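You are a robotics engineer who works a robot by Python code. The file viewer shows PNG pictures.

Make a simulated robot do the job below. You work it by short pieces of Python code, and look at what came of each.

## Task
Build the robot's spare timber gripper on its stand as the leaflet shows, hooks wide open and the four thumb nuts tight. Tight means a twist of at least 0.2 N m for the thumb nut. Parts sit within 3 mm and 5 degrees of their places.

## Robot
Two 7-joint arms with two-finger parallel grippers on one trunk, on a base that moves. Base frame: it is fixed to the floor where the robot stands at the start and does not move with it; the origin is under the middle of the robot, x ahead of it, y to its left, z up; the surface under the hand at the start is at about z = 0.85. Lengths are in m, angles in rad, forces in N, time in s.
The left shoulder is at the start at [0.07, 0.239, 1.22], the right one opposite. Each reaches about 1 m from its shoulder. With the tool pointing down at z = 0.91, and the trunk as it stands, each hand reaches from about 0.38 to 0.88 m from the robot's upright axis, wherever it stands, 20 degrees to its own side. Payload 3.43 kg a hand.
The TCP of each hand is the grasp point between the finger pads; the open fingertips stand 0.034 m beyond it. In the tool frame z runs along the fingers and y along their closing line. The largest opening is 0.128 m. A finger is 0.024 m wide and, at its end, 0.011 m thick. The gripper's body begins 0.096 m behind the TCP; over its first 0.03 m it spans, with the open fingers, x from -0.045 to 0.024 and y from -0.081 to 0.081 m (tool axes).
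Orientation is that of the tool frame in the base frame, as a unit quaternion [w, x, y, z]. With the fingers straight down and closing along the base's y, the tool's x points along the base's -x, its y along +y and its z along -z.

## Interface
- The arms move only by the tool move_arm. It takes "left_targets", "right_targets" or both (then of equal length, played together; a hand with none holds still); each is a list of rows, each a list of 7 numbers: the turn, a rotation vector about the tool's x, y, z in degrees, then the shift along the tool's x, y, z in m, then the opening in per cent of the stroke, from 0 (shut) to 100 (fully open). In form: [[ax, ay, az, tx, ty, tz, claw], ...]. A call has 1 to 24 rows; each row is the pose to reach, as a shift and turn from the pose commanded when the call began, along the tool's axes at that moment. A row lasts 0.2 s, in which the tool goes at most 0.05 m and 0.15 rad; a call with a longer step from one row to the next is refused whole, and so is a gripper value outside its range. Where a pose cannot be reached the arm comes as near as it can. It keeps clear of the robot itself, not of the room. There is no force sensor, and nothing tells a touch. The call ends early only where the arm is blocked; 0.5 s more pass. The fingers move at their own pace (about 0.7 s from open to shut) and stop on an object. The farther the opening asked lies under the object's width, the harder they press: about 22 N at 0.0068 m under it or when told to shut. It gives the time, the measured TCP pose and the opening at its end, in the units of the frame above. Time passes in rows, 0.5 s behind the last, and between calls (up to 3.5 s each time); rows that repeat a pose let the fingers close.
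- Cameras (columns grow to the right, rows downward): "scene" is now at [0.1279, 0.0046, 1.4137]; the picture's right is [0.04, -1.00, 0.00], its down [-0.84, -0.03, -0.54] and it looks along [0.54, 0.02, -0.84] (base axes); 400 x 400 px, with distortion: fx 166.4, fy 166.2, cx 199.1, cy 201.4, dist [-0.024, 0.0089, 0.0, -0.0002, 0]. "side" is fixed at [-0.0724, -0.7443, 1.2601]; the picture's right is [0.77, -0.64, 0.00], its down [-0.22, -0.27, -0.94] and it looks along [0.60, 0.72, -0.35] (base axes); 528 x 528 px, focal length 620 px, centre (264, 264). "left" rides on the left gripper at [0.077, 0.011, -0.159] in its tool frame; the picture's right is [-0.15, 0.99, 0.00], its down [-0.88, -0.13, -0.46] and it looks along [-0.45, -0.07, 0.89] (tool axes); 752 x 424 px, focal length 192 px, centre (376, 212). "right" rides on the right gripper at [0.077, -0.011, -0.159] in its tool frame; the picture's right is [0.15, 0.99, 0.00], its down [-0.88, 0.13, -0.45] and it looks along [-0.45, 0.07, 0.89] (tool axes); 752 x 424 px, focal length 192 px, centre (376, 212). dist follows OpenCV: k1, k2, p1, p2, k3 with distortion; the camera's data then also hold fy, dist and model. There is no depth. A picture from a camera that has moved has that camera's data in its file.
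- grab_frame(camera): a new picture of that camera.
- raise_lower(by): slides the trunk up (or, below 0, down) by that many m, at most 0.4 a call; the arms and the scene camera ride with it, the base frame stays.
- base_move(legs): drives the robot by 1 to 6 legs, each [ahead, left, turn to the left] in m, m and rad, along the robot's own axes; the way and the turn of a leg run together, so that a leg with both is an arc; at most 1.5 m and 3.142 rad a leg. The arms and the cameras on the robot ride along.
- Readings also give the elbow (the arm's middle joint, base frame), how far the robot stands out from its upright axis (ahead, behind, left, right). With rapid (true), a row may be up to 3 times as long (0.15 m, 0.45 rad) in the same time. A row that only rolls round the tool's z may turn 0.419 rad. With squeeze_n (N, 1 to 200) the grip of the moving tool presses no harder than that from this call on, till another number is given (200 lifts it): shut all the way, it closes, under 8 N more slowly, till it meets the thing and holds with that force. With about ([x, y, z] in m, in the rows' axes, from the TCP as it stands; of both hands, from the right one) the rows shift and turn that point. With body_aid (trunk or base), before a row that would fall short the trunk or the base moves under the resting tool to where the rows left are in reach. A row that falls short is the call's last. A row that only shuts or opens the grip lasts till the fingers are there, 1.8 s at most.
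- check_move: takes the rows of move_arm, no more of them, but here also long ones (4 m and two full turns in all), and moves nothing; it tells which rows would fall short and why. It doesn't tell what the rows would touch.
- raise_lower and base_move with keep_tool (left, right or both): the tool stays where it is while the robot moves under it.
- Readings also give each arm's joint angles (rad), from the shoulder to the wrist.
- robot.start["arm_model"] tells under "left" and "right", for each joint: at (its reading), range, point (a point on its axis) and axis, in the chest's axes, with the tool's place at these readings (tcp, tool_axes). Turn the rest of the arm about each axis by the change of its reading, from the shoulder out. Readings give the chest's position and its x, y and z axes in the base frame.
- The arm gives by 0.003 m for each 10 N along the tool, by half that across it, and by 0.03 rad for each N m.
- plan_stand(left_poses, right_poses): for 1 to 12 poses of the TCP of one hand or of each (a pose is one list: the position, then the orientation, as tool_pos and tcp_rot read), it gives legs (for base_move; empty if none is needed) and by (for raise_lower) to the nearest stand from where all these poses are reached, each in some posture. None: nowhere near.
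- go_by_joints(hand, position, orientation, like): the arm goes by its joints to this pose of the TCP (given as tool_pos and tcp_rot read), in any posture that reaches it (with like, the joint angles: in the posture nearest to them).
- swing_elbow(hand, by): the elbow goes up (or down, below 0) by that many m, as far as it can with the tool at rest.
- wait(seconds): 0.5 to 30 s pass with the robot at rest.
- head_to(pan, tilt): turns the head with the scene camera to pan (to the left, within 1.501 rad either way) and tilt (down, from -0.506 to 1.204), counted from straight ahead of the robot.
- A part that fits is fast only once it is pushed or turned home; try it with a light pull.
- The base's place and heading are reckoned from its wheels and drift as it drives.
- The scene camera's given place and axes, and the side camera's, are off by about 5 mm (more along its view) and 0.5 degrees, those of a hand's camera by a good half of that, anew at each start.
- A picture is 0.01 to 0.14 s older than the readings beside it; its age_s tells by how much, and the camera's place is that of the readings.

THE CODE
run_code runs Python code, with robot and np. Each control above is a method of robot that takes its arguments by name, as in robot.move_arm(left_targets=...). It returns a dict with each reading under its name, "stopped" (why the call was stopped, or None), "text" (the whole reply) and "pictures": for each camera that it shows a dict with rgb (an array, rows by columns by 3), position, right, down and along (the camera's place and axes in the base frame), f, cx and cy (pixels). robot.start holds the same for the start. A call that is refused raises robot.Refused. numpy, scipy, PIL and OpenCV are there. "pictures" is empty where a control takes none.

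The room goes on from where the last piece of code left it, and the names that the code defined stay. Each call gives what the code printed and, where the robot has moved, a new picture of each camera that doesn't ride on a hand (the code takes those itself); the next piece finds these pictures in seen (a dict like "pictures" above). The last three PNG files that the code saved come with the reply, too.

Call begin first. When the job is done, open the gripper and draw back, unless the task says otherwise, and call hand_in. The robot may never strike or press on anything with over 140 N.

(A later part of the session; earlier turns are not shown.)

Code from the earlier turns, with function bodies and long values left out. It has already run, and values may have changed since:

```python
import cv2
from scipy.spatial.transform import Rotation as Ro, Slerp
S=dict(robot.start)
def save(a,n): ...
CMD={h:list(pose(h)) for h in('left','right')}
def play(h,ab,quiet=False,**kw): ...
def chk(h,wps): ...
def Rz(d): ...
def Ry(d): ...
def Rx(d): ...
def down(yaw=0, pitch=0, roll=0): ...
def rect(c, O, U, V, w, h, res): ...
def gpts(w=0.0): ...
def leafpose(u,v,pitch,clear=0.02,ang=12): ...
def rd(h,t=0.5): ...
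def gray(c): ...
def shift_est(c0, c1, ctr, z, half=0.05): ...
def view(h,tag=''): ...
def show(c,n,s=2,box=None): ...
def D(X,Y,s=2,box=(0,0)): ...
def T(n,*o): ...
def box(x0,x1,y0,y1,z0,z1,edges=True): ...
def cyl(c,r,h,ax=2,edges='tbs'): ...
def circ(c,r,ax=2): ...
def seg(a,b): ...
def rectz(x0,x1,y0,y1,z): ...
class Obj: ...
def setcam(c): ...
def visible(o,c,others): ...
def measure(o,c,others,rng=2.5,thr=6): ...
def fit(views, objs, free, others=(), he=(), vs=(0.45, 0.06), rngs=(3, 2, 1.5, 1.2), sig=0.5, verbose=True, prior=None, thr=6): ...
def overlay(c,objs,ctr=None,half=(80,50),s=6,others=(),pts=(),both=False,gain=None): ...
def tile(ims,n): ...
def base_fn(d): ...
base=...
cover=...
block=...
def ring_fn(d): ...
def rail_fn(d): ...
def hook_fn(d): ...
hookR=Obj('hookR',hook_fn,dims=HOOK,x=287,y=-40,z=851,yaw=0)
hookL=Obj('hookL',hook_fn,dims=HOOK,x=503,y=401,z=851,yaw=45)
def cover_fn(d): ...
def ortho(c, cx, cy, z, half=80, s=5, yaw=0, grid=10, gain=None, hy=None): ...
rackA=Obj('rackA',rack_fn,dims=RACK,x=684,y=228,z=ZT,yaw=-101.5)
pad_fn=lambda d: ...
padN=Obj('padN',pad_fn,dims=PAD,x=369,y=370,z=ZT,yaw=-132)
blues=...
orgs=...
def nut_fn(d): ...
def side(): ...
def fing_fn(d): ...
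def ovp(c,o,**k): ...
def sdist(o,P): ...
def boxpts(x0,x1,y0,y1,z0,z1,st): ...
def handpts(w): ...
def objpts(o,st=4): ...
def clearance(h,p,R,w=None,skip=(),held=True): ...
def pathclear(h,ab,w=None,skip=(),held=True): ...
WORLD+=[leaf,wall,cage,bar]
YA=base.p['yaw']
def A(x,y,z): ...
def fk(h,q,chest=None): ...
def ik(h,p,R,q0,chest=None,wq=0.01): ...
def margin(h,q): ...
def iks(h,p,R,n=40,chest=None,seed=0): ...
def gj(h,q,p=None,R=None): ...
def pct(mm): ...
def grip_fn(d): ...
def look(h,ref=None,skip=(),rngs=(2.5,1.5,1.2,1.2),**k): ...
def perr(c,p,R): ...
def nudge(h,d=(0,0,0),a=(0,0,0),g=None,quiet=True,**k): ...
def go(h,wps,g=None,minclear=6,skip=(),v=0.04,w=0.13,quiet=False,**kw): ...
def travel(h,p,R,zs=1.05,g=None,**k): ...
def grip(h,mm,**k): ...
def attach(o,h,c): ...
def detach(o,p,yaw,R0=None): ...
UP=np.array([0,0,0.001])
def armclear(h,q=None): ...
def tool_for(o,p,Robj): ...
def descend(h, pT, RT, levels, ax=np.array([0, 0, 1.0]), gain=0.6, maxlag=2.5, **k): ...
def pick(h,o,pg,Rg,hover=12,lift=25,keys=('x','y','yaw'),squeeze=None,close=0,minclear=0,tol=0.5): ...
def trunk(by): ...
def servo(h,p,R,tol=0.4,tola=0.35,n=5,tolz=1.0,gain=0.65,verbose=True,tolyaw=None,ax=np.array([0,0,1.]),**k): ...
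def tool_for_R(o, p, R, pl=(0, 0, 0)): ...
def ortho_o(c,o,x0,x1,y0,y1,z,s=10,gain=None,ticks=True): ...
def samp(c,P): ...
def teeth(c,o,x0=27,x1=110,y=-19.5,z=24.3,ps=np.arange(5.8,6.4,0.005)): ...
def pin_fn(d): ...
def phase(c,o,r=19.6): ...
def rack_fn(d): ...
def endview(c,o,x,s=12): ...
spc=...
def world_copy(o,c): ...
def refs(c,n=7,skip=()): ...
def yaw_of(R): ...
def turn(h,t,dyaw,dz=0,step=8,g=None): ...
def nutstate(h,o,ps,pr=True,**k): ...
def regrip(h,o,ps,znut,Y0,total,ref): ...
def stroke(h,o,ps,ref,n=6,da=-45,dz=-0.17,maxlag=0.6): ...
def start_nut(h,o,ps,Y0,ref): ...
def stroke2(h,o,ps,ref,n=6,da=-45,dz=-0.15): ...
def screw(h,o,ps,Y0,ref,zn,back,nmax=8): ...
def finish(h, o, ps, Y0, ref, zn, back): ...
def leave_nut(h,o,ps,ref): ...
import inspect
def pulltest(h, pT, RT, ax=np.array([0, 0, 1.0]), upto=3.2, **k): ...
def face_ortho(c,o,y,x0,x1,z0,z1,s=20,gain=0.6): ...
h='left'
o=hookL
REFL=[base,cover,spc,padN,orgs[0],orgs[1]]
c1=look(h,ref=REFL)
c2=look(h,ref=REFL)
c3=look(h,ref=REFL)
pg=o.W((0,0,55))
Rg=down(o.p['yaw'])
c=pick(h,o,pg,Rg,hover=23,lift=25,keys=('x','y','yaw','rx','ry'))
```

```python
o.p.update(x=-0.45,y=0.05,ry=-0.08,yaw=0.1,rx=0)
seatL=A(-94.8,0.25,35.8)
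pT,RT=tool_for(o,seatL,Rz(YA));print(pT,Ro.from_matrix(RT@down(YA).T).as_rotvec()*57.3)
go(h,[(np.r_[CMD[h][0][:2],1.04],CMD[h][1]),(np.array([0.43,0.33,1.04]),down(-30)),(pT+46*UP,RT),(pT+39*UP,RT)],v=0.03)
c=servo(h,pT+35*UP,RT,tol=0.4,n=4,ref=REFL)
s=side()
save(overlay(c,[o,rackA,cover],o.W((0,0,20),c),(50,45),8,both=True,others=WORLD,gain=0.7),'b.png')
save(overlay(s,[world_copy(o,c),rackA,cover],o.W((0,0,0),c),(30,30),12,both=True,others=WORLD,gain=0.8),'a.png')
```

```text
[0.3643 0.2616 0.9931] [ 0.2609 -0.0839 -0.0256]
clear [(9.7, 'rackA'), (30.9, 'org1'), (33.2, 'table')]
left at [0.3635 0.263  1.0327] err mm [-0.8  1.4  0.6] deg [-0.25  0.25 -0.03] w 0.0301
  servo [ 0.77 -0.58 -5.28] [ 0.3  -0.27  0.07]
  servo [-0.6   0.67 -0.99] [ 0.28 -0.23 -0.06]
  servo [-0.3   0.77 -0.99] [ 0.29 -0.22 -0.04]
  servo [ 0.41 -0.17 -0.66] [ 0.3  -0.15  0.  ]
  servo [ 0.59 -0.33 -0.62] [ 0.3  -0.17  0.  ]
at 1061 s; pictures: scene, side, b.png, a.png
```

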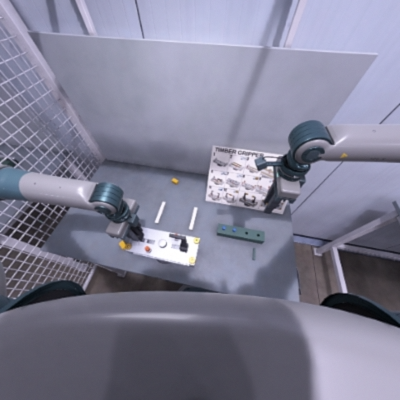

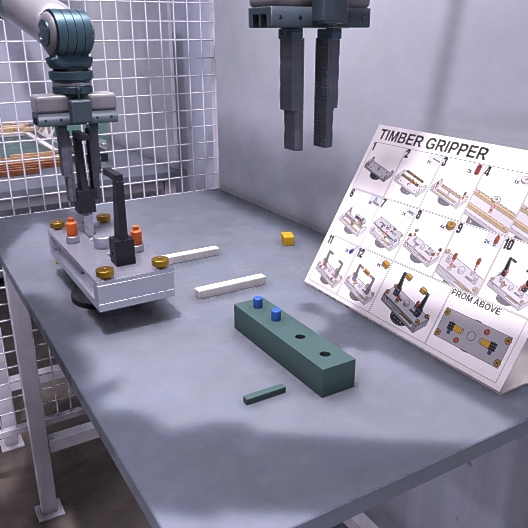

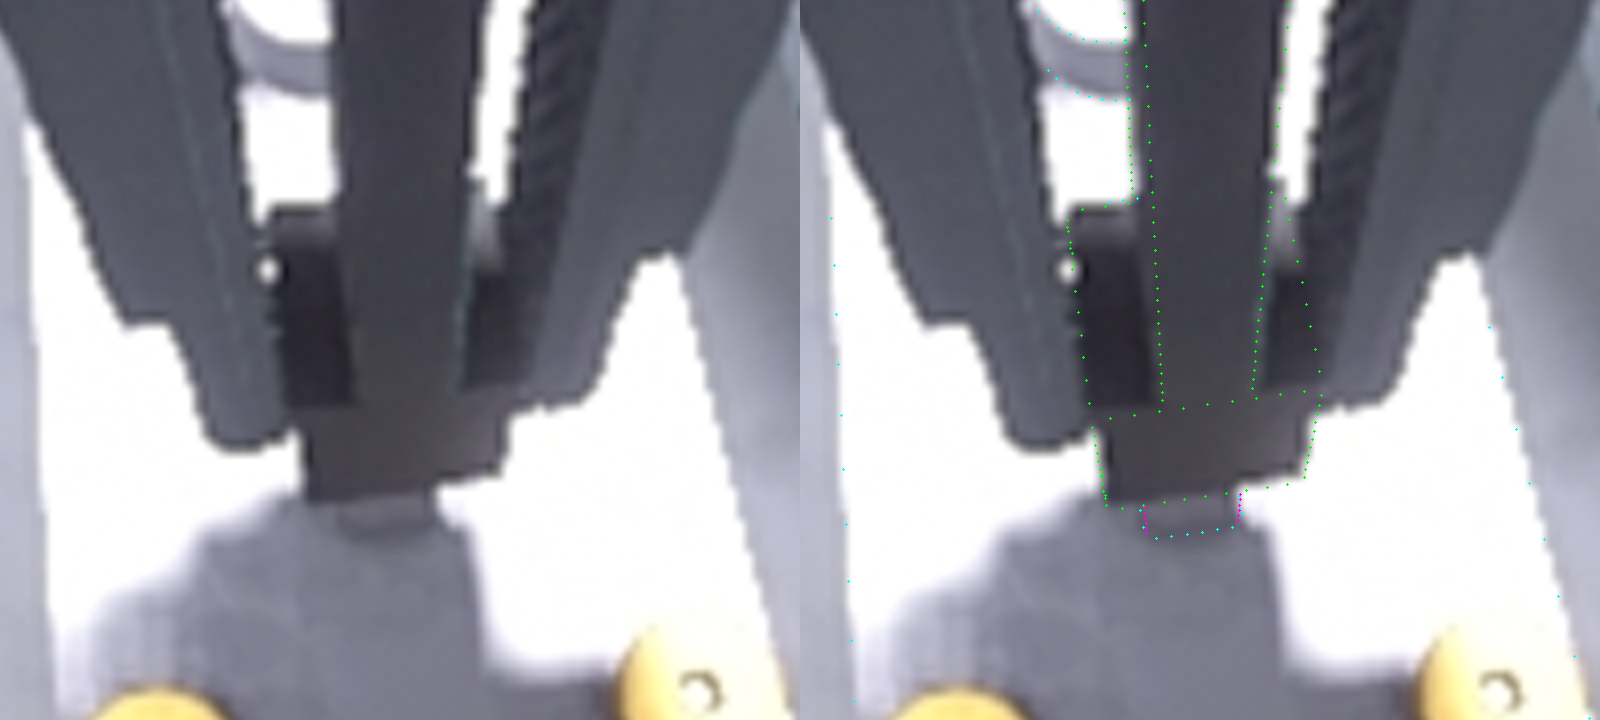

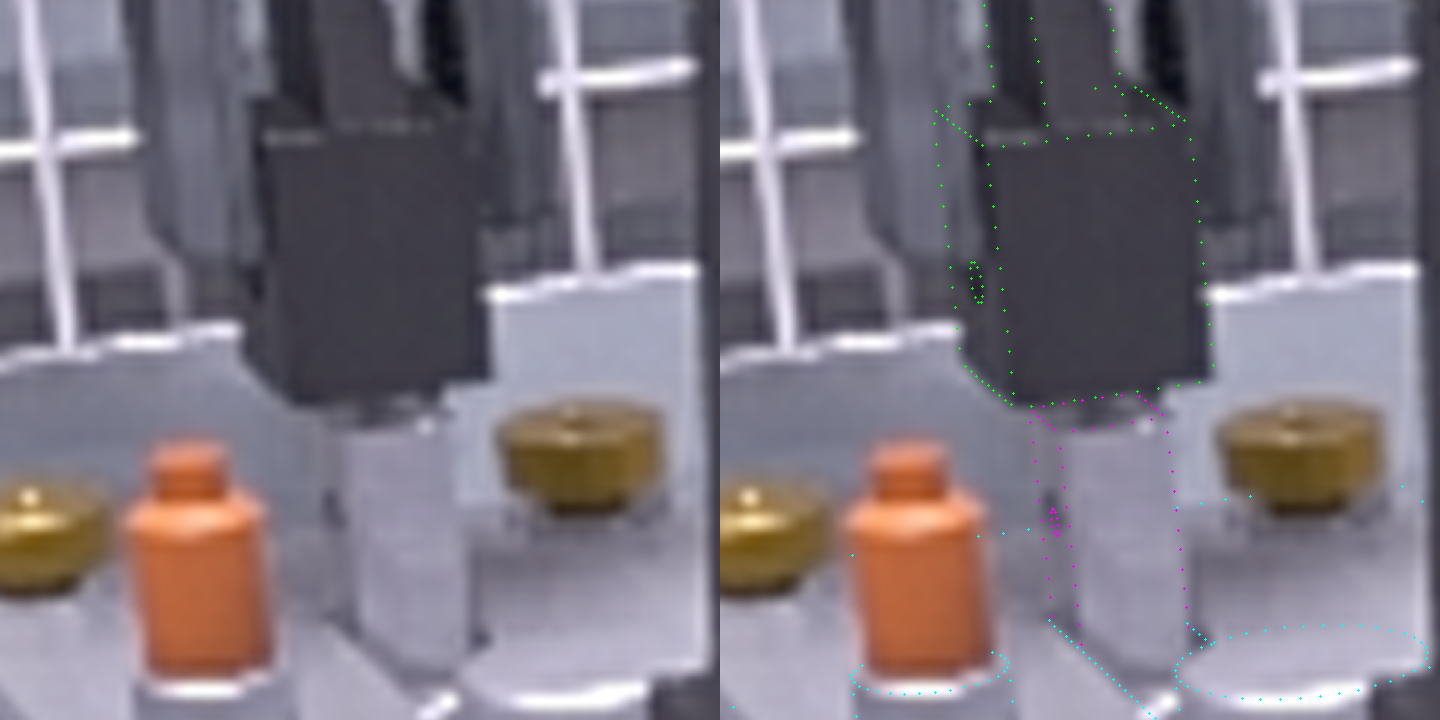

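```python
c,lag=descend(h,pT,RT,[33,31,29,27,25,22,18,13,8,4,1],ref=REFL)
if lag<2.5: c,lag=descend(h,pT,RT,[-1,-2.5,-3.5],ref=REFL,maxlag=3.2)
print('foot in A',base.L(o.W((0,0,0),c)),'top',base.L(o.W((0,0,136),c)))
s=side()
save(overlay(s,[world_copy(o,c),rackA,cover],o.W((0,0,10),c),(30,30),12,both=True,others=WORLD,gain=0.8),'a.png')
save(overlay(c,[o,rackA,cover],o.W((0,0,20),c),(50,45),8,both=True,others=WORLD,gain=0.7),'b.png')
```

```text
aim 33.0 at 33.63 lag 0.63 lat [-0.44 -0.94  0.  ] ang [ 0.29 -0.18  0.01] w 0.0301
  aim 31.0 at 32.14 lag 1.14 lat [-0.07  0.05  0.  ] ang [ 0.24 -0.19 -0.03] w 0.0301
  aim 29.0 at 29.63 lag 0.63 lat [-0.14 -0.49  0.  ] ang [ 0.36 -0.28  0.04] w 0.0301
  aim 27.0 at 26.97 lag -0.03 lat [-0.27  0.16  0.  ] ang [ 0.11 -0.19 -0.03] w 0.0301
  aim 25.0 at 25.85 lag 0.85 lat [-0.6  -0.12  0.  ] ang [ 0.16 -0.2   0.03] w 0.0301
  aim 22.0 at 22.97 lag 0.97 lat [-0.15  0.25  0.  ] ang [ 0.13 -0.17  0.01] w 0.0301
  aim 18.0 at 18.68 lag 0.68 lat [0.05 0.92 0.  ] ang [-0.04 -0.06  0.03] w 0.0301
  aim 13.0 at 14.49 lag 1.49 lat [0.2  0.78 0.  ] ang [ 0.07 -0.14  0.02] w 0.0301
  aim 8.0 at 9.33 lag 1.33 lat [0.18 0.02 0.  ] ang [0.19 0.01 0.02] w 0.0301
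  aim 4.0 at 4.32 lag 0.32 lat [ 0.04 -0.47  0.  ] ang [ 0.14 -0.14 -0.02] w 0.0301
  aim 1.0 at 1.51 lag 0.51 lat [ 0.28 -0.38  0.  ] ang [ 0.12 -0.09 -0.  ] w 0.0301
  aim -1.0 at 0.03 lag 1.03 lat [ 0.2  -0.51  0.  ] ang [ 0.13 -0.12  0.03] w 0.0301
  aim -2.5 at 0.04 lag 2.54 lat [ 0.21 -0.25  0.  ] ang [ 0.08 -0.08  0.03] w 0.0301
  aim -3.5 at 0.00 lag 3.50 lat [ 0.2  -0.19  0.  ] ang [ 0.06 -0.07  0.02] w 0.0301
  lagging
foot in A [-94.8851  -0.0335  35.8005] top [-95.0574   0.109  171.8004]
at 1069 s; pictures: scene, side, a.png, b.png
```

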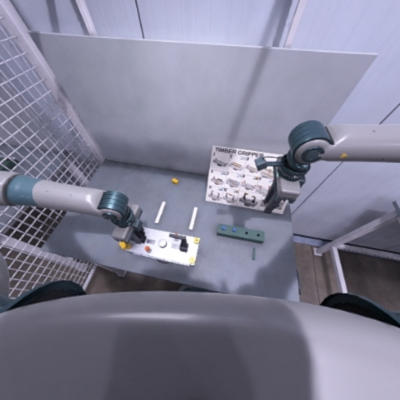

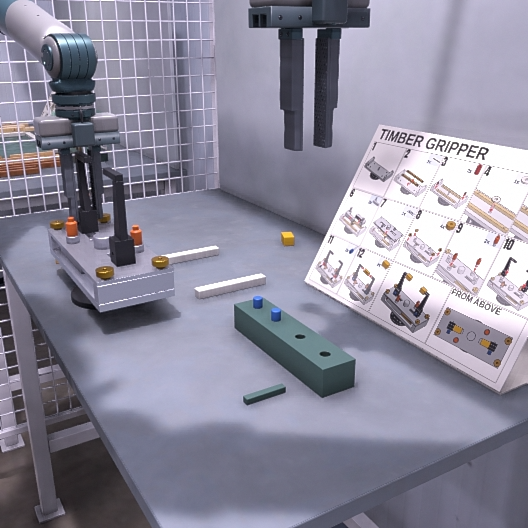

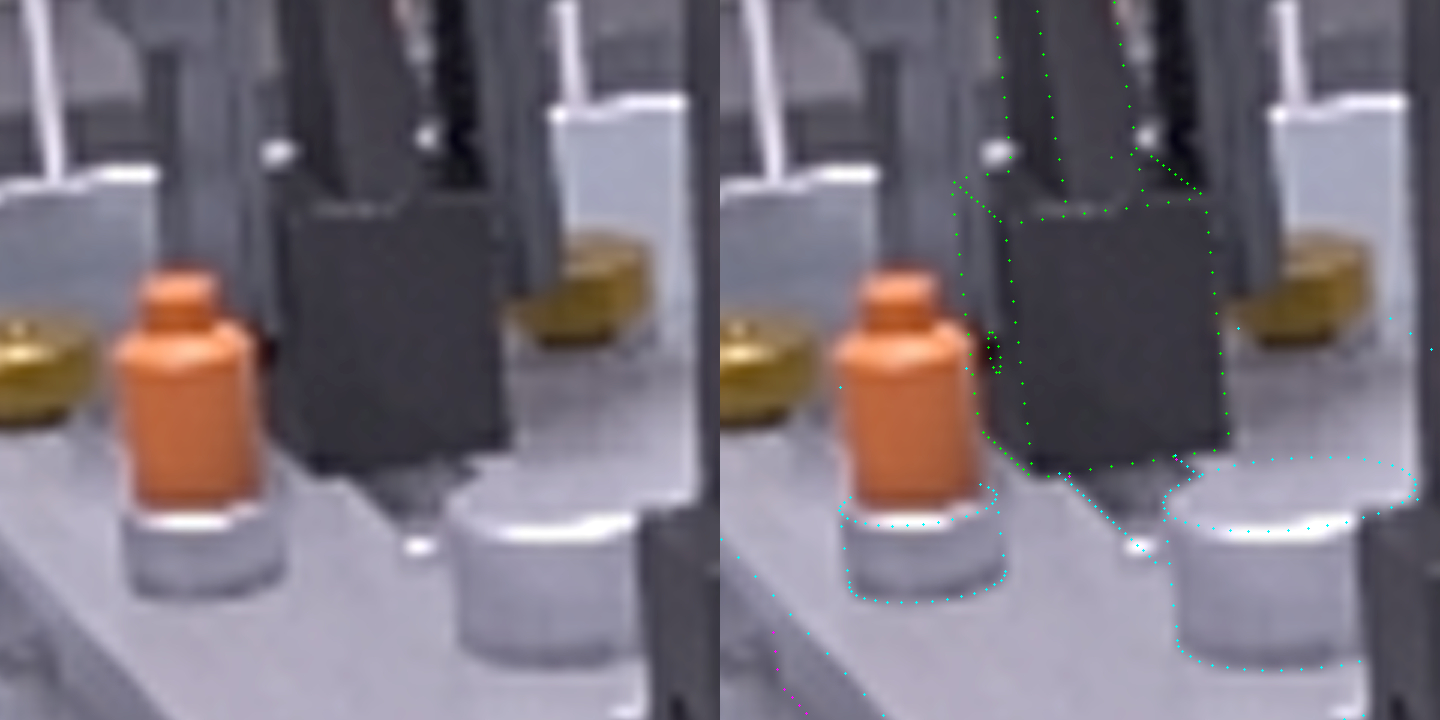

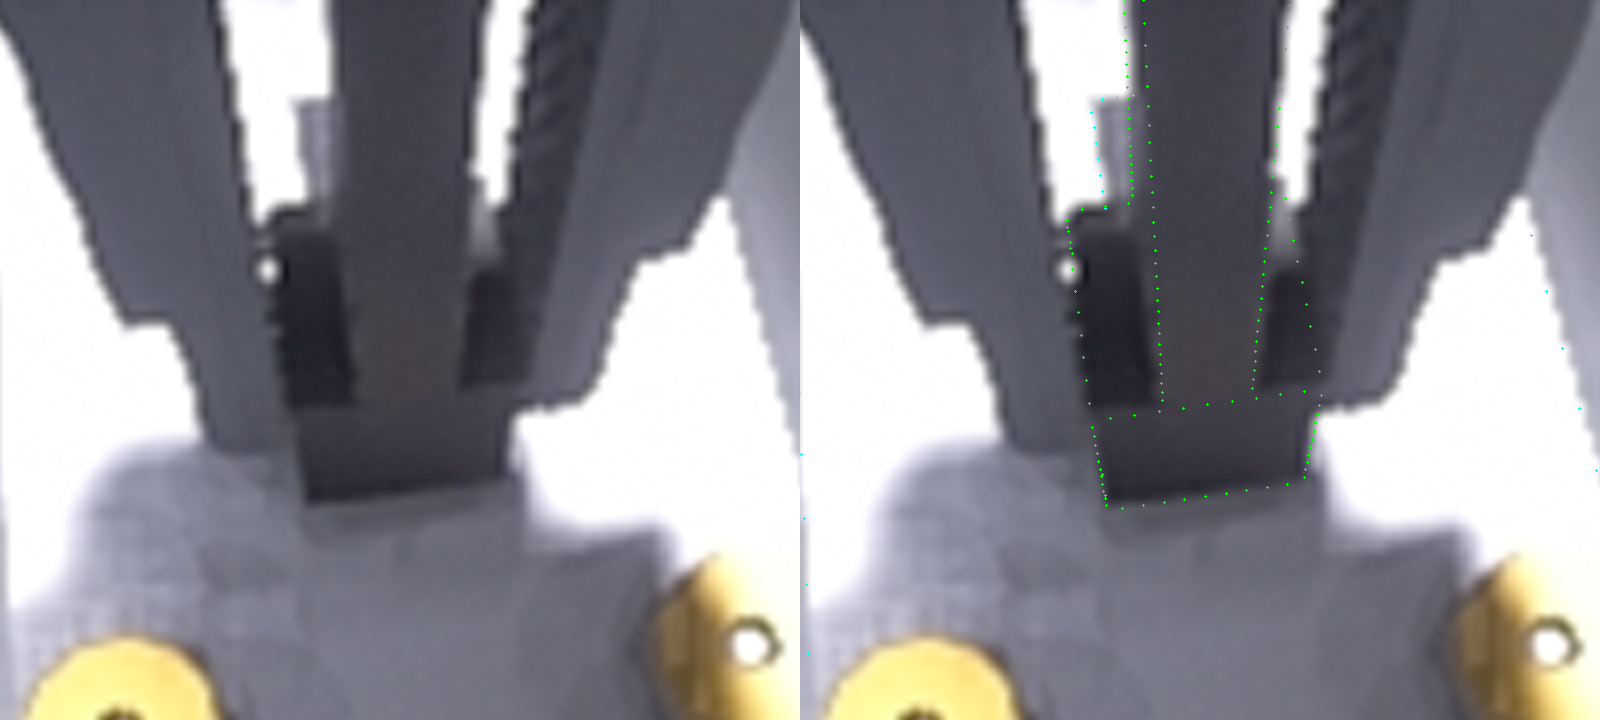

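```python
ft=o.W((0,0,0),c)
m0=np.array(S[h+'_tool_pos']);cur=(CMD[h][0]-m0)[2]*1000
nudge(h,(0,0,-cur),v=0.006)
grip(h,46)
detach(o,ft,YA)
nudge(h,(0,0,35),v=0.015)
c1=look(h,ref=REFL)
go(h,[(A(-94.8,0,160),down(YA)),(A(-140,0,165),down(YA))],v=0.03)
c2=look(h,ref=REFL)
go(h,[(A(-135,60,190),down(YA-30))],v=0.03)
c3=look(h,ref=REFL)
go(h,[(A(-70,90,200),down(YA-80))],v=0.03)
c4=look(h,ref=REFL)
VH=[c1,c2,c3,c4]
fit(VH,[hookL,hookR]+REFL,{hookL:['x','y','yaw','rx','ry'],hookR:['x','y']},others=WORLD)
for k in (hookL,hookR): print(base.L(k.W((0,0,0))),base.L(k.W((0,0,136))))
save(np.vstack([overlay(c,[hookL,hookR],hookL.W((10,0,80)),(80,55),5,both=True,others=WORLD,gain=0.7) for c in VH[1:]]),'b.png')
```

```text
clear [(17.0, 'hookL'), (36.1, 'rackA'), (36.4, 'org1')]
left at [0.3714 0.3065 1.0673] err mm [0.1 0.4 0.2] deg [-0.07  0.09 -0.06] w 0.0461
clear [(21.2, 'hookL'), (73.3, 'rackA'), (86.0, 'nut1')]
left at [0.43   0.2909 1.0926] err mm [ 0.2 -0.7  0.5] deg [0.16 0.2  0.11] w 0.0461
clear [(36.9, 'hookL'), (100.2, 'rackA'), (109.9, 'nut1')]
left at [0.4476 0.2221 1.1045] err mm [-1.4 -0.5  2.4] deg [ 0.11  0.23 -0.35] w 0.0461
n 2787 med|r| 0.20
  hookL x=364.25(0.10) y=260.77(0.13) yaw=-99.85(0.20) rx=-0.11(0.06) ry=0.00(0.10)
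  hookR x=333.30(0.25) y=74.15(0.22)
[-94.1477   0.254   35.8005] [-94.1402   0.5121 171.8003]
[95.0144 -0.5068 35.75  ] [ 95.0817  -0.8616 171.7495]
at 1076 s; pictures: scene, side, b.png
```

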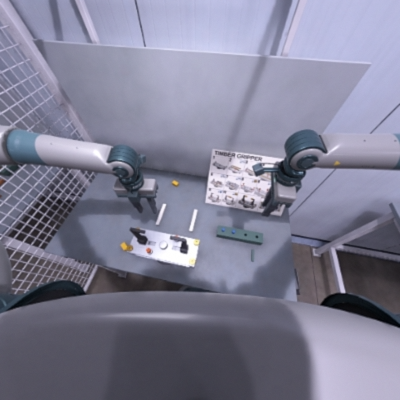

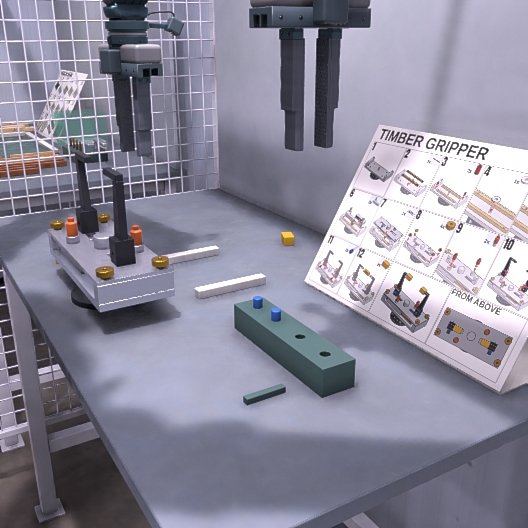

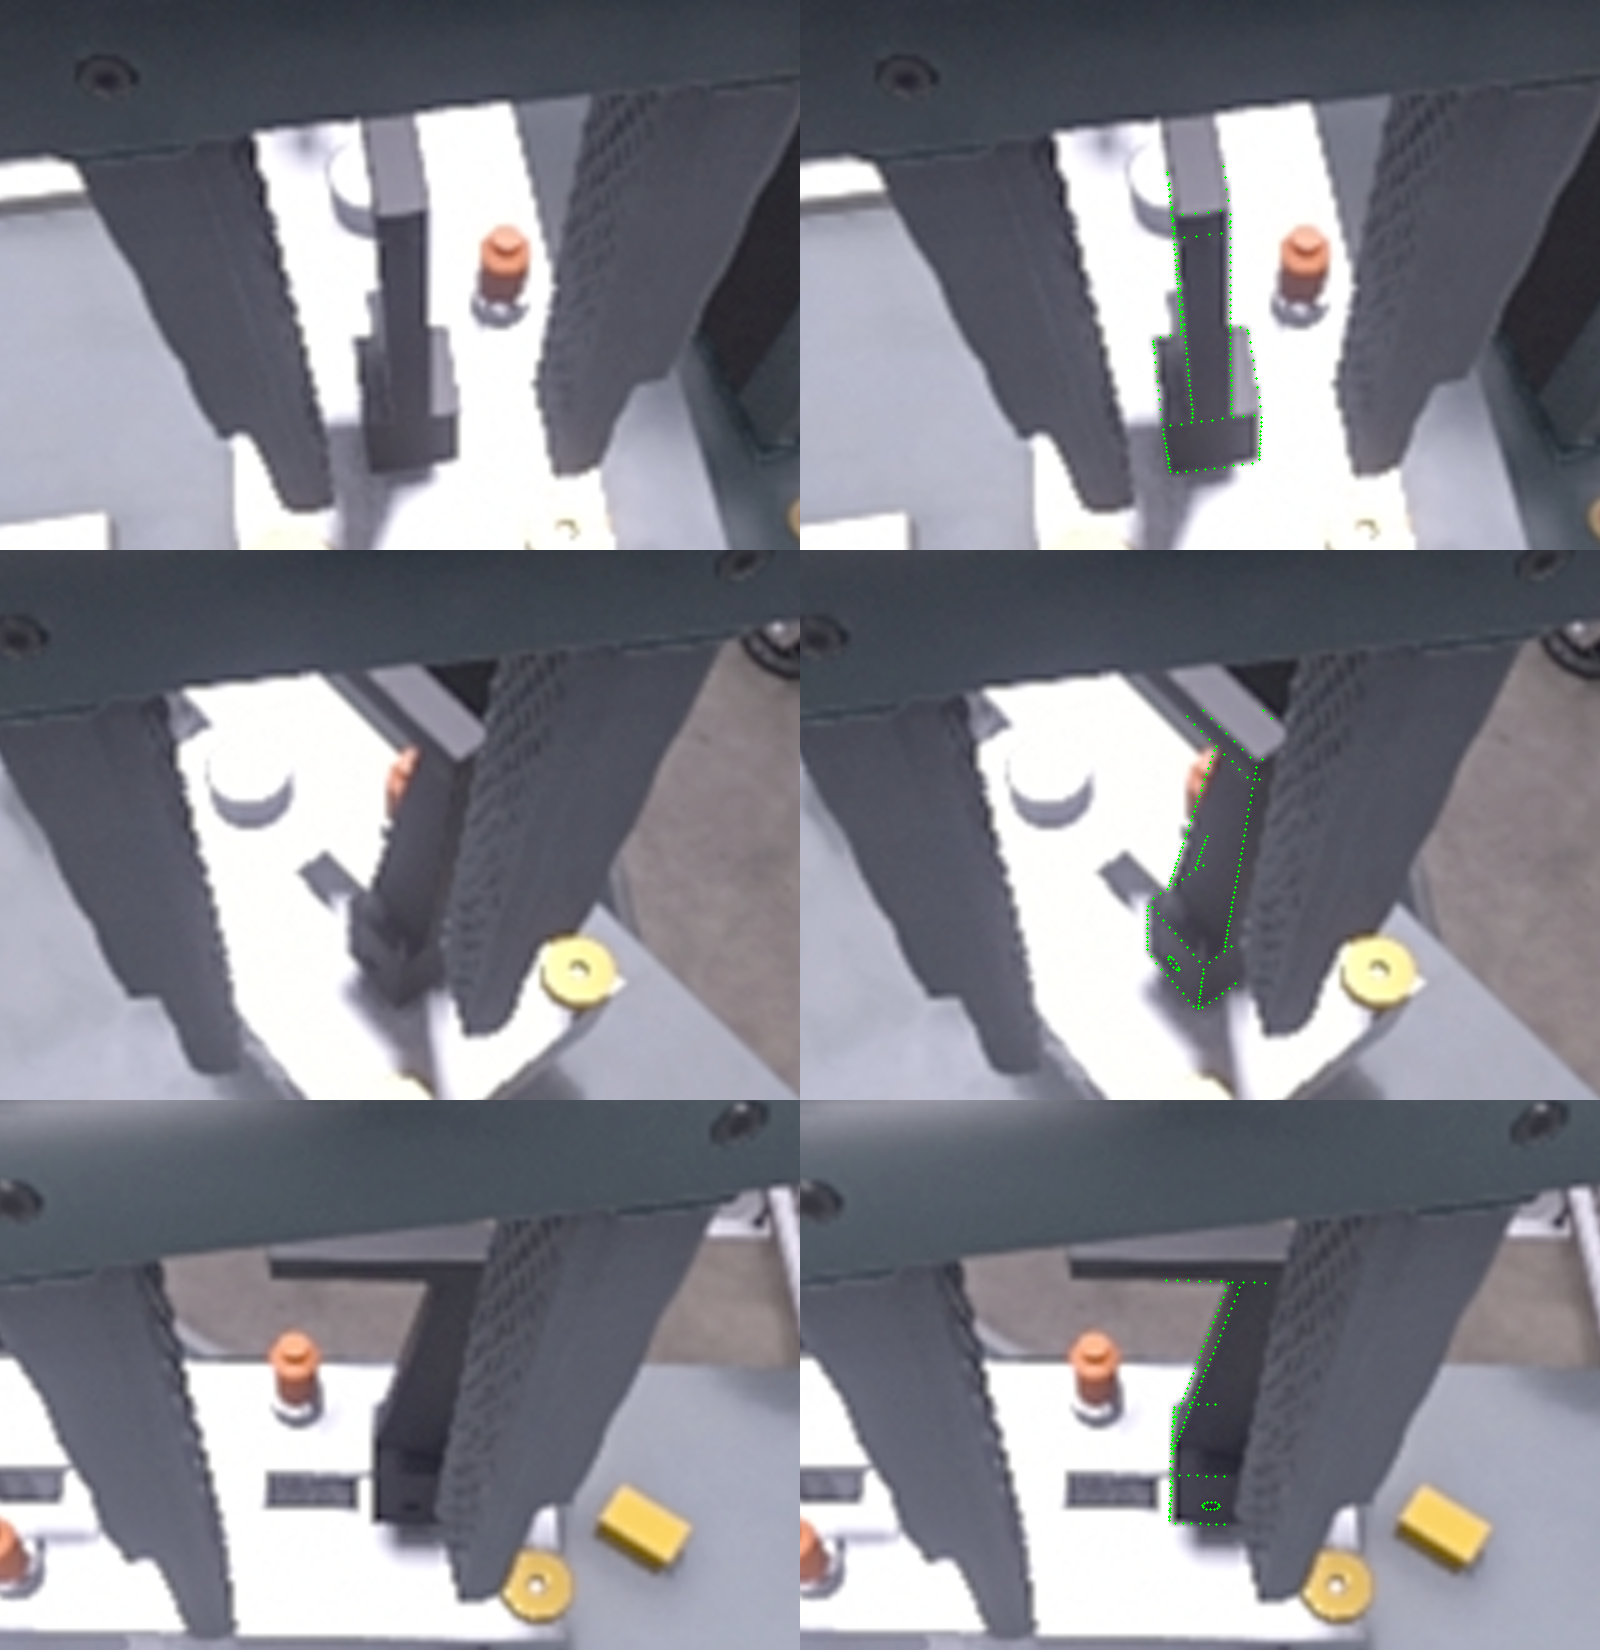

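```python
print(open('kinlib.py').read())
print(S['stands out'],S['chest position'],S['trunk travel left (down, up)'])
print(blues[0].p,blues[0].d,blues[0].prims(),block.p,block.d)
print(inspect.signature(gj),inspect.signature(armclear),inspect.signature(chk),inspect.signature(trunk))
for hh in ('left','right'): print(hh,[j['range'] for j in robot.start['arm_model'][hh]['joints']] if 'joints' in robot.start['arm_model'][hh] else robot.start['arm_model'][hh])
```

```text
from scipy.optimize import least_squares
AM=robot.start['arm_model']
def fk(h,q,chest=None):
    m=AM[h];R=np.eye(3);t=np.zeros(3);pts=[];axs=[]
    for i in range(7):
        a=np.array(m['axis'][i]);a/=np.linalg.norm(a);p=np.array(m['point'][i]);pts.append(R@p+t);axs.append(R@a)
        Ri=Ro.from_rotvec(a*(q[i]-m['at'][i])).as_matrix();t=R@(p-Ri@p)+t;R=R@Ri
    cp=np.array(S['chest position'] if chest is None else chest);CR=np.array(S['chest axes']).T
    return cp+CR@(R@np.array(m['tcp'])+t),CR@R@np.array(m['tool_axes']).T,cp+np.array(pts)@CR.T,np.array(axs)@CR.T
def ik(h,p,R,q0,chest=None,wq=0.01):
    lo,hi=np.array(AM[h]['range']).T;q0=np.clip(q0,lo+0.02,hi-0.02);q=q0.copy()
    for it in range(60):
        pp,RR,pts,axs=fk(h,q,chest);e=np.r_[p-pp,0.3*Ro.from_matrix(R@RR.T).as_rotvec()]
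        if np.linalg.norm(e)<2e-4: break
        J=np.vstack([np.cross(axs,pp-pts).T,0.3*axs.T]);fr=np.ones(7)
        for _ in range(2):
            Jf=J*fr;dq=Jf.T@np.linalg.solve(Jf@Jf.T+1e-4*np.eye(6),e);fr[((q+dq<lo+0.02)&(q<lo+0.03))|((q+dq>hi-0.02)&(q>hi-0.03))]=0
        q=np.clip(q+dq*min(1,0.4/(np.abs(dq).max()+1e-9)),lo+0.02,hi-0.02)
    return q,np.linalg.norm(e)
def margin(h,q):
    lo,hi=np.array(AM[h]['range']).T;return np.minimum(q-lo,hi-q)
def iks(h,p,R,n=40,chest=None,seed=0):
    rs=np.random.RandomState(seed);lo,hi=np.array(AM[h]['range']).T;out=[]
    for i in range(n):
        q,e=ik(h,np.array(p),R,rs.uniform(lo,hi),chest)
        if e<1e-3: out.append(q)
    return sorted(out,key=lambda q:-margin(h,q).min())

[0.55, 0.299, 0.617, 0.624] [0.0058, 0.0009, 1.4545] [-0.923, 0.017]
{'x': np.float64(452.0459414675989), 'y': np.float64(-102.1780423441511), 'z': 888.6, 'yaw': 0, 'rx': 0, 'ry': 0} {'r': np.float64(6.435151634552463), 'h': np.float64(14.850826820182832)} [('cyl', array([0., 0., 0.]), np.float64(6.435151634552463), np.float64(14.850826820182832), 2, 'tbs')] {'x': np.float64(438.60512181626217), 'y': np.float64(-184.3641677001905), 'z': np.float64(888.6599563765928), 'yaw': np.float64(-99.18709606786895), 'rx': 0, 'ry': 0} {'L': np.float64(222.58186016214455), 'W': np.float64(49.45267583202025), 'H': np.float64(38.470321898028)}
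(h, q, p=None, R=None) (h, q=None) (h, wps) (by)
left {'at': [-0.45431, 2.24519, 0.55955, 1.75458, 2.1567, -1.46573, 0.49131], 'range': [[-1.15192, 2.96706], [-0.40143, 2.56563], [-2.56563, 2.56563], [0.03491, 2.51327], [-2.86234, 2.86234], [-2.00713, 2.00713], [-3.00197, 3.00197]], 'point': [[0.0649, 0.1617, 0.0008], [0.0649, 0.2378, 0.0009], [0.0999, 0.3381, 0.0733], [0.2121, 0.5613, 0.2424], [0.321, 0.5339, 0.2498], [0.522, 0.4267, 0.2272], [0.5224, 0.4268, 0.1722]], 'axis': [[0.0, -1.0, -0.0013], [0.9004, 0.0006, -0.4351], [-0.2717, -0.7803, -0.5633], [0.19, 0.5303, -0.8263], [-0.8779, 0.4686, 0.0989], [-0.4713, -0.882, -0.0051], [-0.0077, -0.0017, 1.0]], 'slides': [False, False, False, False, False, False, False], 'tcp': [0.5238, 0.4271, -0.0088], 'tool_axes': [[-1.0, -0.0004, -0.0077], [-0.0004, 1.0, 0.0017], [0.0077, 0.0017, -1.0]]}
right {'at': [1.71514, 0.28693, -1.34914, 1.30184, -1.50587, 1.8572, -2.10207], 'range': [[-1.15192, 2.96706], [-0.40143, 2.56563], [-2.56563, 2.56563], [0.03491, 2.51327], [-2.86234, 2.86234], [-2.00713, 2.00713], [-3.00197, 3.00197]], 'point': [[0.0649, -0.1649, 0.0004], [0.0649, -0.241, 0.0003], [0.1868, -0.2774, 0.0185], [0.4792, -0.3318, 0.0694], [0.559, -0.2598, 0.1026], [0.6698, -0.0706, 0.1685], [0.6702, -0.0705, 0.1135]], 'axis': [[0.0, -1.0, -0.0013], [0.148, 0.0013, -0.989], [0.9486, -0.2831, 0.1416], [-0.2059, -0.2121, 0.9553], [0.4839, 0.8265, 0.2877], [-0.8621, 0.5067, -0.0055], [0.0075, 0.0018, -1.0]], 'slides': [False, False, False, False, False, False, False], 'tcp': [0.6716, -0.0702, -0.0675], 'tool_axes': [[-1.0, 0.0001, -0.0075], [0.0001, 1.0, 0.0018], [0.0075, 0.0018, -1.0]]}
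at 1076 s; pictures: none, as the robot has not moved
```

```python
XA=np.array([np.cos(np.radians(YA)),np.sin(np.radians(YA)),0]);YAv=np.array([-XA[1],XA[0],0])
def Rins(th,roll=0,top=True):
    R=down(YA+90,th)
    if top: R=R@Rz(180)
    return Ro.from_rotvec(YAv*np.radians(roll)).as_matrix()@R
def quat(R):
    q=Ro.from_matrix(R).as_quat();return [q[3],q[0],q[1],q[2]]
print(Rins(45),YAv)
for X in (94.8,-94.8):
  for th in (30,45):
    for roll in (0,25,-25):
        R=Rins(th,roll);ps=[A(X,y,51.1)-0.027*R[:,2] for y in (-24,-70)]
        out=[]
        for hh in ('right','left'):
            r=robot.plan_stand(**{hh+'_poses':[list(p)+quat(R) for p in ps]})
            out.append((hh,r.get('legs'),r.get('by')) if r else None)
        print(X,th,roll,np.round(R[:,2],2),out)
```

```text
[[ 0.698  -0.1597  0.698 ]
 [-0.1129 -0.9872 -0.1129]
 [ 0.7071  0.     -0.7071]] [ 0.9872 -0.1597  0.    ]
94.8 30 0 [ 0.49 -0.08 -0.87] [('right', [], 0.0), ('left', [], 0.0)]
94.8 30 25 [ 0.55  0.28 -0.78] [('right', [], 0.0), ('left', [], 0.0)]
94.8 30 -25 [ 0.44 -0.44 -0.78] [('right', [[0.0, 0.075, 0.0]], 0.0), ('left', [[0.0, 0.075, 0.0]], 0.0)]
94.8 45 0 [ 0.7  -0.11 -0.71] [('right', [], 0.0), ('left', [], 0.0)]
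94.8 45 25 [ 0.75  0.18 -0.64] [('right', [], 0.0), ('left', [], 0.0)]
94.8 45 -25 [ 0.65 -0.41 -0.64] [('right', [[-0.075, 0.075, 0.0]], 0.0), ('left', [], 0.0)]
-94.8 30 0 [ 0.49 -0.08 -0.87] [('right', [[-0.075, 0.075, 0.0]], 0.0), ('left', [[-0.075, 0.0, 0.0]], 0.0)]
-94.8 30 25 [ 0.55  0.28 -0.78] [('right', [[-0.075, 0.0, 0.0]], 0.0), ('left', [[-0.075, 0.0, 0.0]], 0.0)]
-94.8 30 -25 [ 0.44 -0.44 -0.78] [('right', [[-0.075, 0.15, 0.0]], 0.0), ('left', [], 0.0)]
-94.8 45 0 [ 0.7  -0.11 -0.71] [('right', [[0.0, 0.15, 0.0]], 0.0), ('left', [], 0.0)]
-94.8 45 25 [ 0.75  0.18 -0.64] [('right', [[0.0, 0.075, 0.0]], 0.0), ('left', [], 0.0)]
-94.8 45 -25 [ 0.65 -0.41 -0.64] [('right', [[-0.075, 0.225, 0.0]], 0.0), ('left', [], 0.0)]
at 1076 s; pictures: scene, side
```

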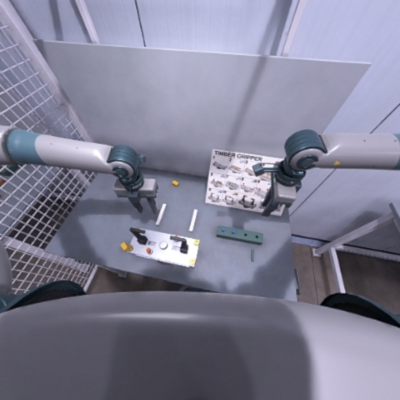

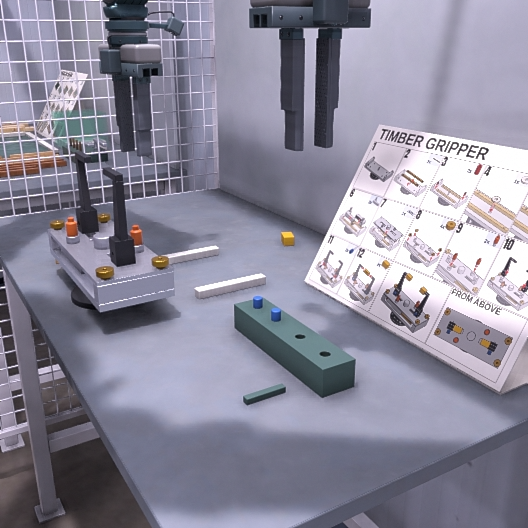

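```python
cp=np.array(S['chest position'])
print('now',S['right_joint angles'],S['left_joint angles'])
for hh,X in (('right',94.8),('left',-94.8),('right',-94.8)):
  for back in ((0,0,0),(-0.15,0.08,0)):
    for top in (True,False):
        R=Rins(45,0,top);p=A(X,-45,51.1)-0.027*R[:,2]
        Q=iks(hh,p,R,n=40,chest=cp+back)
        print(hh,X,back,'top' if top else 'low',len(Q))
        for q in Q[:4]:
            print('    ',np.round(q,2),'m %.2f'%margin(hh,q).min(),'elbow',np.round(fk(hh,q,cp+back)[2][3],2))
```

```text
now [1.546, 0.888, -1.698, 2.367, -1.689, 1.485, 0.068] [1.573, 0.838, -1.946, 2.269, 1.323, -1.288, -1.667]
right 94.8 (0, 0, 0) top 12
     [-0.29 -0.07 -1.21  2.   -1.05 -1.62 -2.07] m 0.33 elbow [-0.04 -0.18  1.04]
     [-0.4  -0.12 -1.12  2.    2.03  1.49  1.  ] m 0.28 elbow [-0.08 -0.16  1.06]
     [-0.42 -0.13 -1.1   2.    2.02  1.46  0.99] m 0.28 elbow [-0.09 -0.16  1.06]
     [-0.18 -0.03 -1.31  2.    2.16  1.74  1.15] m 0.27 elbow [ 0.   -0.19  1.03]
right 94.8 (0, 0, 0) low 13
     [-0.36 -0.1  -1.15  2.   -1.09 -1.54  1.03] m 0.30 elbow [-0.06 -0.17  1.05]
     [-0.21 -0.04 -1.28  2.    2.14  1.71 -2.01] m 0.30 elbow [-0.01 -0.19  1.04]
     [-0.44 -0.14 -1.08  2.   -1.13 -1.44  0.98] m 0.27 elbow [-0.09 -0.15  1.07]
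     [-0.16 -0.03 -1.33  2.   -0.97 -1.76  1.16] m 0.25 elbow [ 0.01 -0.19  1.03]
right 94.8 (-0.15, 0.08, 0) top 17
     [-0.03  0.05 -0.97  2.06  2.45  1.6   0.96] m 0.40 elbow [-0.07 -0.15  1.02]
     [-0.18 -0.08 -0.81  2.06 -0.78 -1.44 -2.36] m 0.32 elbow [-0.13 -0.1   1.03]
     [-0.19 -0.09 -0.8   2.06  2.36  1.43  0.77] m 0.32 elbow [-0.14 -0.1   1.03]
     [ 0.12  0.13 -1.14  2.06 -0.6  -1.73 -2.01] m 0.28 elbow [-0.01 -0.19  1.03]
right 94.8 (-0.15, 0.08, 0) low 18
     [-0.09 -0.   -0.9   2.06  2.41  1.54 -2.26] m 0.40 elbow [-0.1  -0.13  1.03]
     [ 0.12  0.13 -1.13  2.06 -0.6  -1.73  1.13] m 0.28 elbow [-0.01 -0.19  1.03]
     [-0.24 -0.14 -0.74  2.06 -0.81 -1.36  0.71] m 0.26 elbow [-0.16 -0.08  1.04]
     [ 0.15  0.14 -1.16  2.06  2.56  1.75 -1.98] m 0.26 elbow [-0.   -0.19  1.03]
left -94.8 (0, 0, 0) top 27
     [ 2.85  2.07  2.18  2.46 -0.53 -1.09 -1.8 ] m 0.05 elbow [0.02 0.6  1.23]
     [ 0.64  1.09 -2.11  2.46 -0.64 -1.39 -1.34] m 0.05 elbow [0.19 0.61 1.27]
     [ 0.23  1.14 -1.61  2.46 -0.61 -1.25 -1.52] m 0.05 elbow [0.12 0.62 1.25]
     [-0.28  1.08 -0.99  2.46 -0.53 -1.1  -1.78] m 0.05 elbow [0.03 0.6  1.23]
left -94.8 (0, 0, 0) low 18
     [ 0.79  1.04 -2.29  2.46 -0.65 -1.45  1.89] m 0.05 elbow [0.22 0.6  1.27]
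     [ 0.36  1.14 -1.75  2.46 -0.62 -1.29  1.67] m 0.05 elbow [0.14 0.61 1.26]
     [ 0.36  1.14 -1.75  2.46 -0.62 -1.29  1.67] m 0.05 elbow [0.14 0.61 1.26]
     [ 2.69  2.13  2.38  2.46 -0.48 -1.03  1.22] m 0.05 elbow [-0.01  0.59  1.22]
left -94.8 (-0.15, 0.08, 0) top 14
     [ 0.81  0.85 -1.84  2.29 -0.19 -1.34 -1.48] m 0.22 elbow [0.14 0.62 1.24]
     [ 0.08  0.74 -0.9   2.29 -0.14 -1.23 -2.14] m 0.22 elbow [-0.03  0.59  1.13]
     [-0.04  0.66 -0.73  2.29 -0.12 -1.21 -2.3 ] m 0.22 elbow [-0.07  0.56  1.1 ]
     [-0.1   0.6  -0.65  2.29 -0.1  -1.2  -2.39] m 0.22 elbow [-0.09  0.55  1.09]
left -94.8 (-0.15, 0.08, 0) low 11
     [ 1.14  0.73 -2.27  2.29 -0.19 -1.4   1.98] m 0.22 elbow [0.22 0.59 1.3 ]
     [ 0.5   0.87 -1.45  2.29 -0.18 -1.3   1.41] m 0.22 elbow [0.07 0.63 1.19]
     [ 0.59  0.87 -1.56  2.29 -0.19 -1.31  1.48] m 0.22 elbow [0.09 0.63 1.21]
     [-0.33 -0.05 -0.03  2.29  0.07 -1.19 -0.17] m 0.22 elbow [-0.19  0.3   1.04]
right -94.8 (0, 0, 0) top 0
right -94.8 (0, 0, 0) low 0
right -94.8 (-0.15, 0.08, 0) top 15
     [ 0.34 -0.24 -1.3   1.55 -0.53 -1.75 -1.8 ] m 0.16 elbow [ 0.06 -0.03  1.07]
     [ 0.56 -0.21 -1.53  1.55 -0.25 -1.86 -1.55] m 0.15 elbow [ 0.14 -0.04  1.11]
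     [ 0.2  -0.29 -1.16  1.55 -0.7  -1.65 -1.95] m 0.11 elbow [ 0.01 -0.01  1.06]
     [ 0.18 -0.3  -1.14  1.55  2.43  1.64  1.18] m 0.10 elbow [ 0.01 -0.    1.06]
right -94.8 (-0.15, 0.08, 0) low 18
     [ 0.35 -0.24 -1.32  1.55  2.63  1.76 -1.78] m 0.16 elbow [ 0.07 -0.03  1.07]
     [ 0.91 -0.26 -1.9   1.55  0.25 -1.85  2.05] m 0.14 elbow [ 0.24 -0.02  1.2 ]
     [ 0.17 -0.31 -1.12  1.55 -0.73 -1.62  1.16] m 0.10 elbow [ 0.   -0.    1.06]
     [ 0.15 -0.31 -1.11  1.55  2.39  1.61 -1.99] m 0.09 elbow [-0.    0.    1.06]
at 1076 s; pictures: none, as the robot has not moved
```

```python
for X in (94.8,-94.8):
  for th in (10,15,20,25,30):
    R=Rins(th,0,False);ps=[A(X,y,51.1)-0.027*R[:,2] for y in (-26,-68)]
    r=robot.plan_stand(right_poses=[list(p)+quat(R) for p in ps])
    print(X,th,(r.get('legs'),r.get('by')) if r else None)
    Q=iks('right',ps[1],R,n=30)
    Q=[q for q in Q if q[5]>0 and q[4]<0]
    for q in Q[:2]: print('    ',np.round(q,2),'m %.2f'%margin('right',q).min(),'elbow',np.round(fk('right',q)[2][3],2))
```

```text
94.8 10 ([], 0.0)
     [ 0.86 -0.02 -1.83  2.12 -2.42  1.88 -0.84] m 0.13 elbow [ 0.39 -0.2   1.17]
     [ 1.42 -0.32 -2.27  2.12 -2.14  1.28 -0.35] m 0.08 elbow [ 0.46 -0.08  1.37]
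94.8 15 ([], 0.0)
     [ 0.89 -0.07 -1.91  2.13 -2.46  1.91 -0.76] m 0.10 elbow [ 0.4  -0.18  1.18]
     [ 1.32 -0.31 -2.24  2.13 -2.2   1.47 -0.35] m 0.09 elbow [ 0.45 -0.09  1.34]
94.8 20 ([], 0.0)
     [ 1.   -0.16 -2.06  2.12 -2.43  1.88 -0.59] m 0.13 elbow [ 0.41 -0.14  1.22]
     [ 0.95 -0.14 -2.02  2.12 -2.47  1.92 -0.64] m 0.09 elbow [ 0.4  -0.15  1.2 ]
94.8 25 ([], 0.0)
     [ 1.02 -0.23 -2.13  2.11 -2.44  1.92 -0.5 ] m 0.09 elbow [ 0.41 -0.12  1.23]
     [ 1.17 -0.33 -2.24  2.11 -2.32  1.77 -0.34] m 0.07 elbow [ 0.43 -0.08  1.28]
94.8 30 ([], 0.0)
     [ 1.03 -0.29 -2.2   2.09 -2.45  1.96 -0.43] m 0.04 elbow [ 0.41 -0.09  1.23]
     [ 1.13 -0.36 -2.27  2.09 -2.36  1.87 -0.32] m 0.04 elbow [ 0.42 -0.06  1.27]
-94.8 10 ([[0.0, 0.075, 0.0]], 0.0)
-94.8 15 ([[0.0, 0.075, 0.0]], 0.0)
-94.8 20 ([[0.0, 0.075, 0.0]], 0.0)
-94.8 25 ([[0.0, 0.0, 0.262]], 0.0)
-94.8 30 ([[-0.075, 0.075, 0.0]], 0.0)
at 1076 s; pictures: scene, side
```

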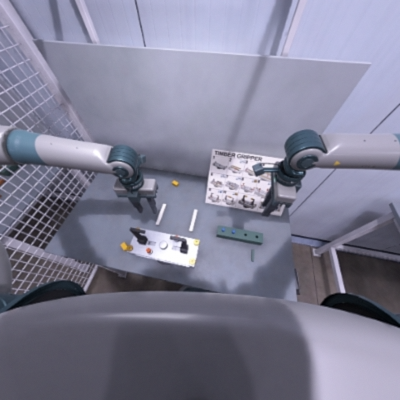

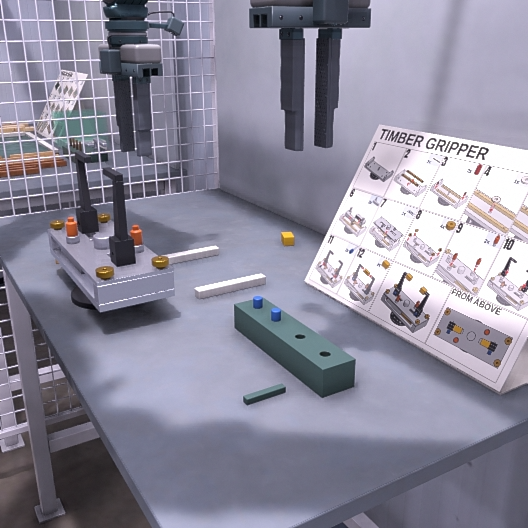

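```python
def keyposes(th):
    Rt=Rins(th,0,True);L=[A(X,y,51.1)-0.027*Rt[:,2] for X in (94.8,-94.8) for y in (-26,-70)]
    Rp=down(YA+90,90-th)
    return [(p,Rt) for p in L]+[(b.W((0,0,10))-0.027*Rp[:,2],Rp) for b in blues]
for bx,by in ((-0.2,0),(-0.3,0),(-0.2,0.08),(-0.25,0.08),(-0.3,0.08),(-0.25,0.15)):
  for cz in (1.25,1.35,1.45):
    ch=np.array([bx,by,cz]);ms=[]
    for p,R in [keyposes(45)[i] for i in (1,2,3,4)]:
        Q=iks('right',p,R,n=14,chest=ch);ms.append(round(margin('right',Q[0]).min(),2) if Q else None)
    print(bx,by,cz,ms)
ims=[]
for pan in (1.5,-1.5):
    r=robot.head_to(pan=pan,tilt=0.7);ims.append(cv2.resize(r['pictures']['scene']['rgb'] if 'scene' in r['pictures'] else robot.grab_frame(camera='scene')['pictures']['scene']['rgb'],None,fx=2,fy=2))
r=robot.head_to(pan=0.04,tilt=1.0)
save(np.hstack(ims),'a.png')
```

```text
-0.2 0 1.25 [None, None, None, np.float64(0.27)]
-0.2 0 1.35 [np.float64(0.15), None, None, np.float64(0.44)]
-0.2 0 1.45 [np.float64(0.26), None, None, np.float64(0.66)]
-0.3 0 1.25 [np.float64(0.05), None, None, np.float64(0.4)]
-0.3 0 1.35 [np.float64(0.19), None, None, np.float64(0.62)]
-0.3 0 1.45 [np.float64(0.35), None, None, np.float64(0.64)]
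-0.2 0.08 1.25 [np.float64(0.06), np.float64(0.14), None, np.float64(0.29)]
-0.2 0.08 1.35 [np.float64(0.25), np.float64(0.16), np.float64(0.07), np.float64(0.52)]
-0.2 0.08 1.45 [np.float64(0.39), np.float64(0.16), np.float64(0.18), np.float64(0.74)]
-0.25 0.08 1.25 [np.float64(0.07), np.float64(0.14), np.float64(0.13), np.float64(0.38)]
-0.25 0.08 1.35 [np.float64(0.26), np.float64(0.19), np.float64(0.15), np.float64(0.6)]
-0.25 0.08 1.45 [np.float64(0.34), np.float64(0.11), np.float64(0.15), np.float64(0.82)]
-0.3 0.08 1.25 [np.float64(0.08), np.float64(0.19), np.float64(0.15), np.float64(0.47)]
-0.3 0.08 1.35 [np.float64(0.27), np.float64(0.2), np.float64(0.18), np.float64(0.69)]
-0.3 0.08 1.45 [np.float64(0.34), np.float64(0.08), np.float64(0.1), np.float64(0.82)]
-0.25 0.15 1.25 [np.float64(0.08), np.float64(0.12), np.float64(0.08), np.float64(0.51)]
-0.25 0.15 1.35 [np.float64(0.26), np.float64(0.17), np.float64(0.15), np.float64(0.69)]
-0.25 0.15 1.45 [np.float64(0.46), np.float64(0.27), np.float64(0.26), np.float64(0.91)]
at 1083 s; pictures: scene, side, a.png
```

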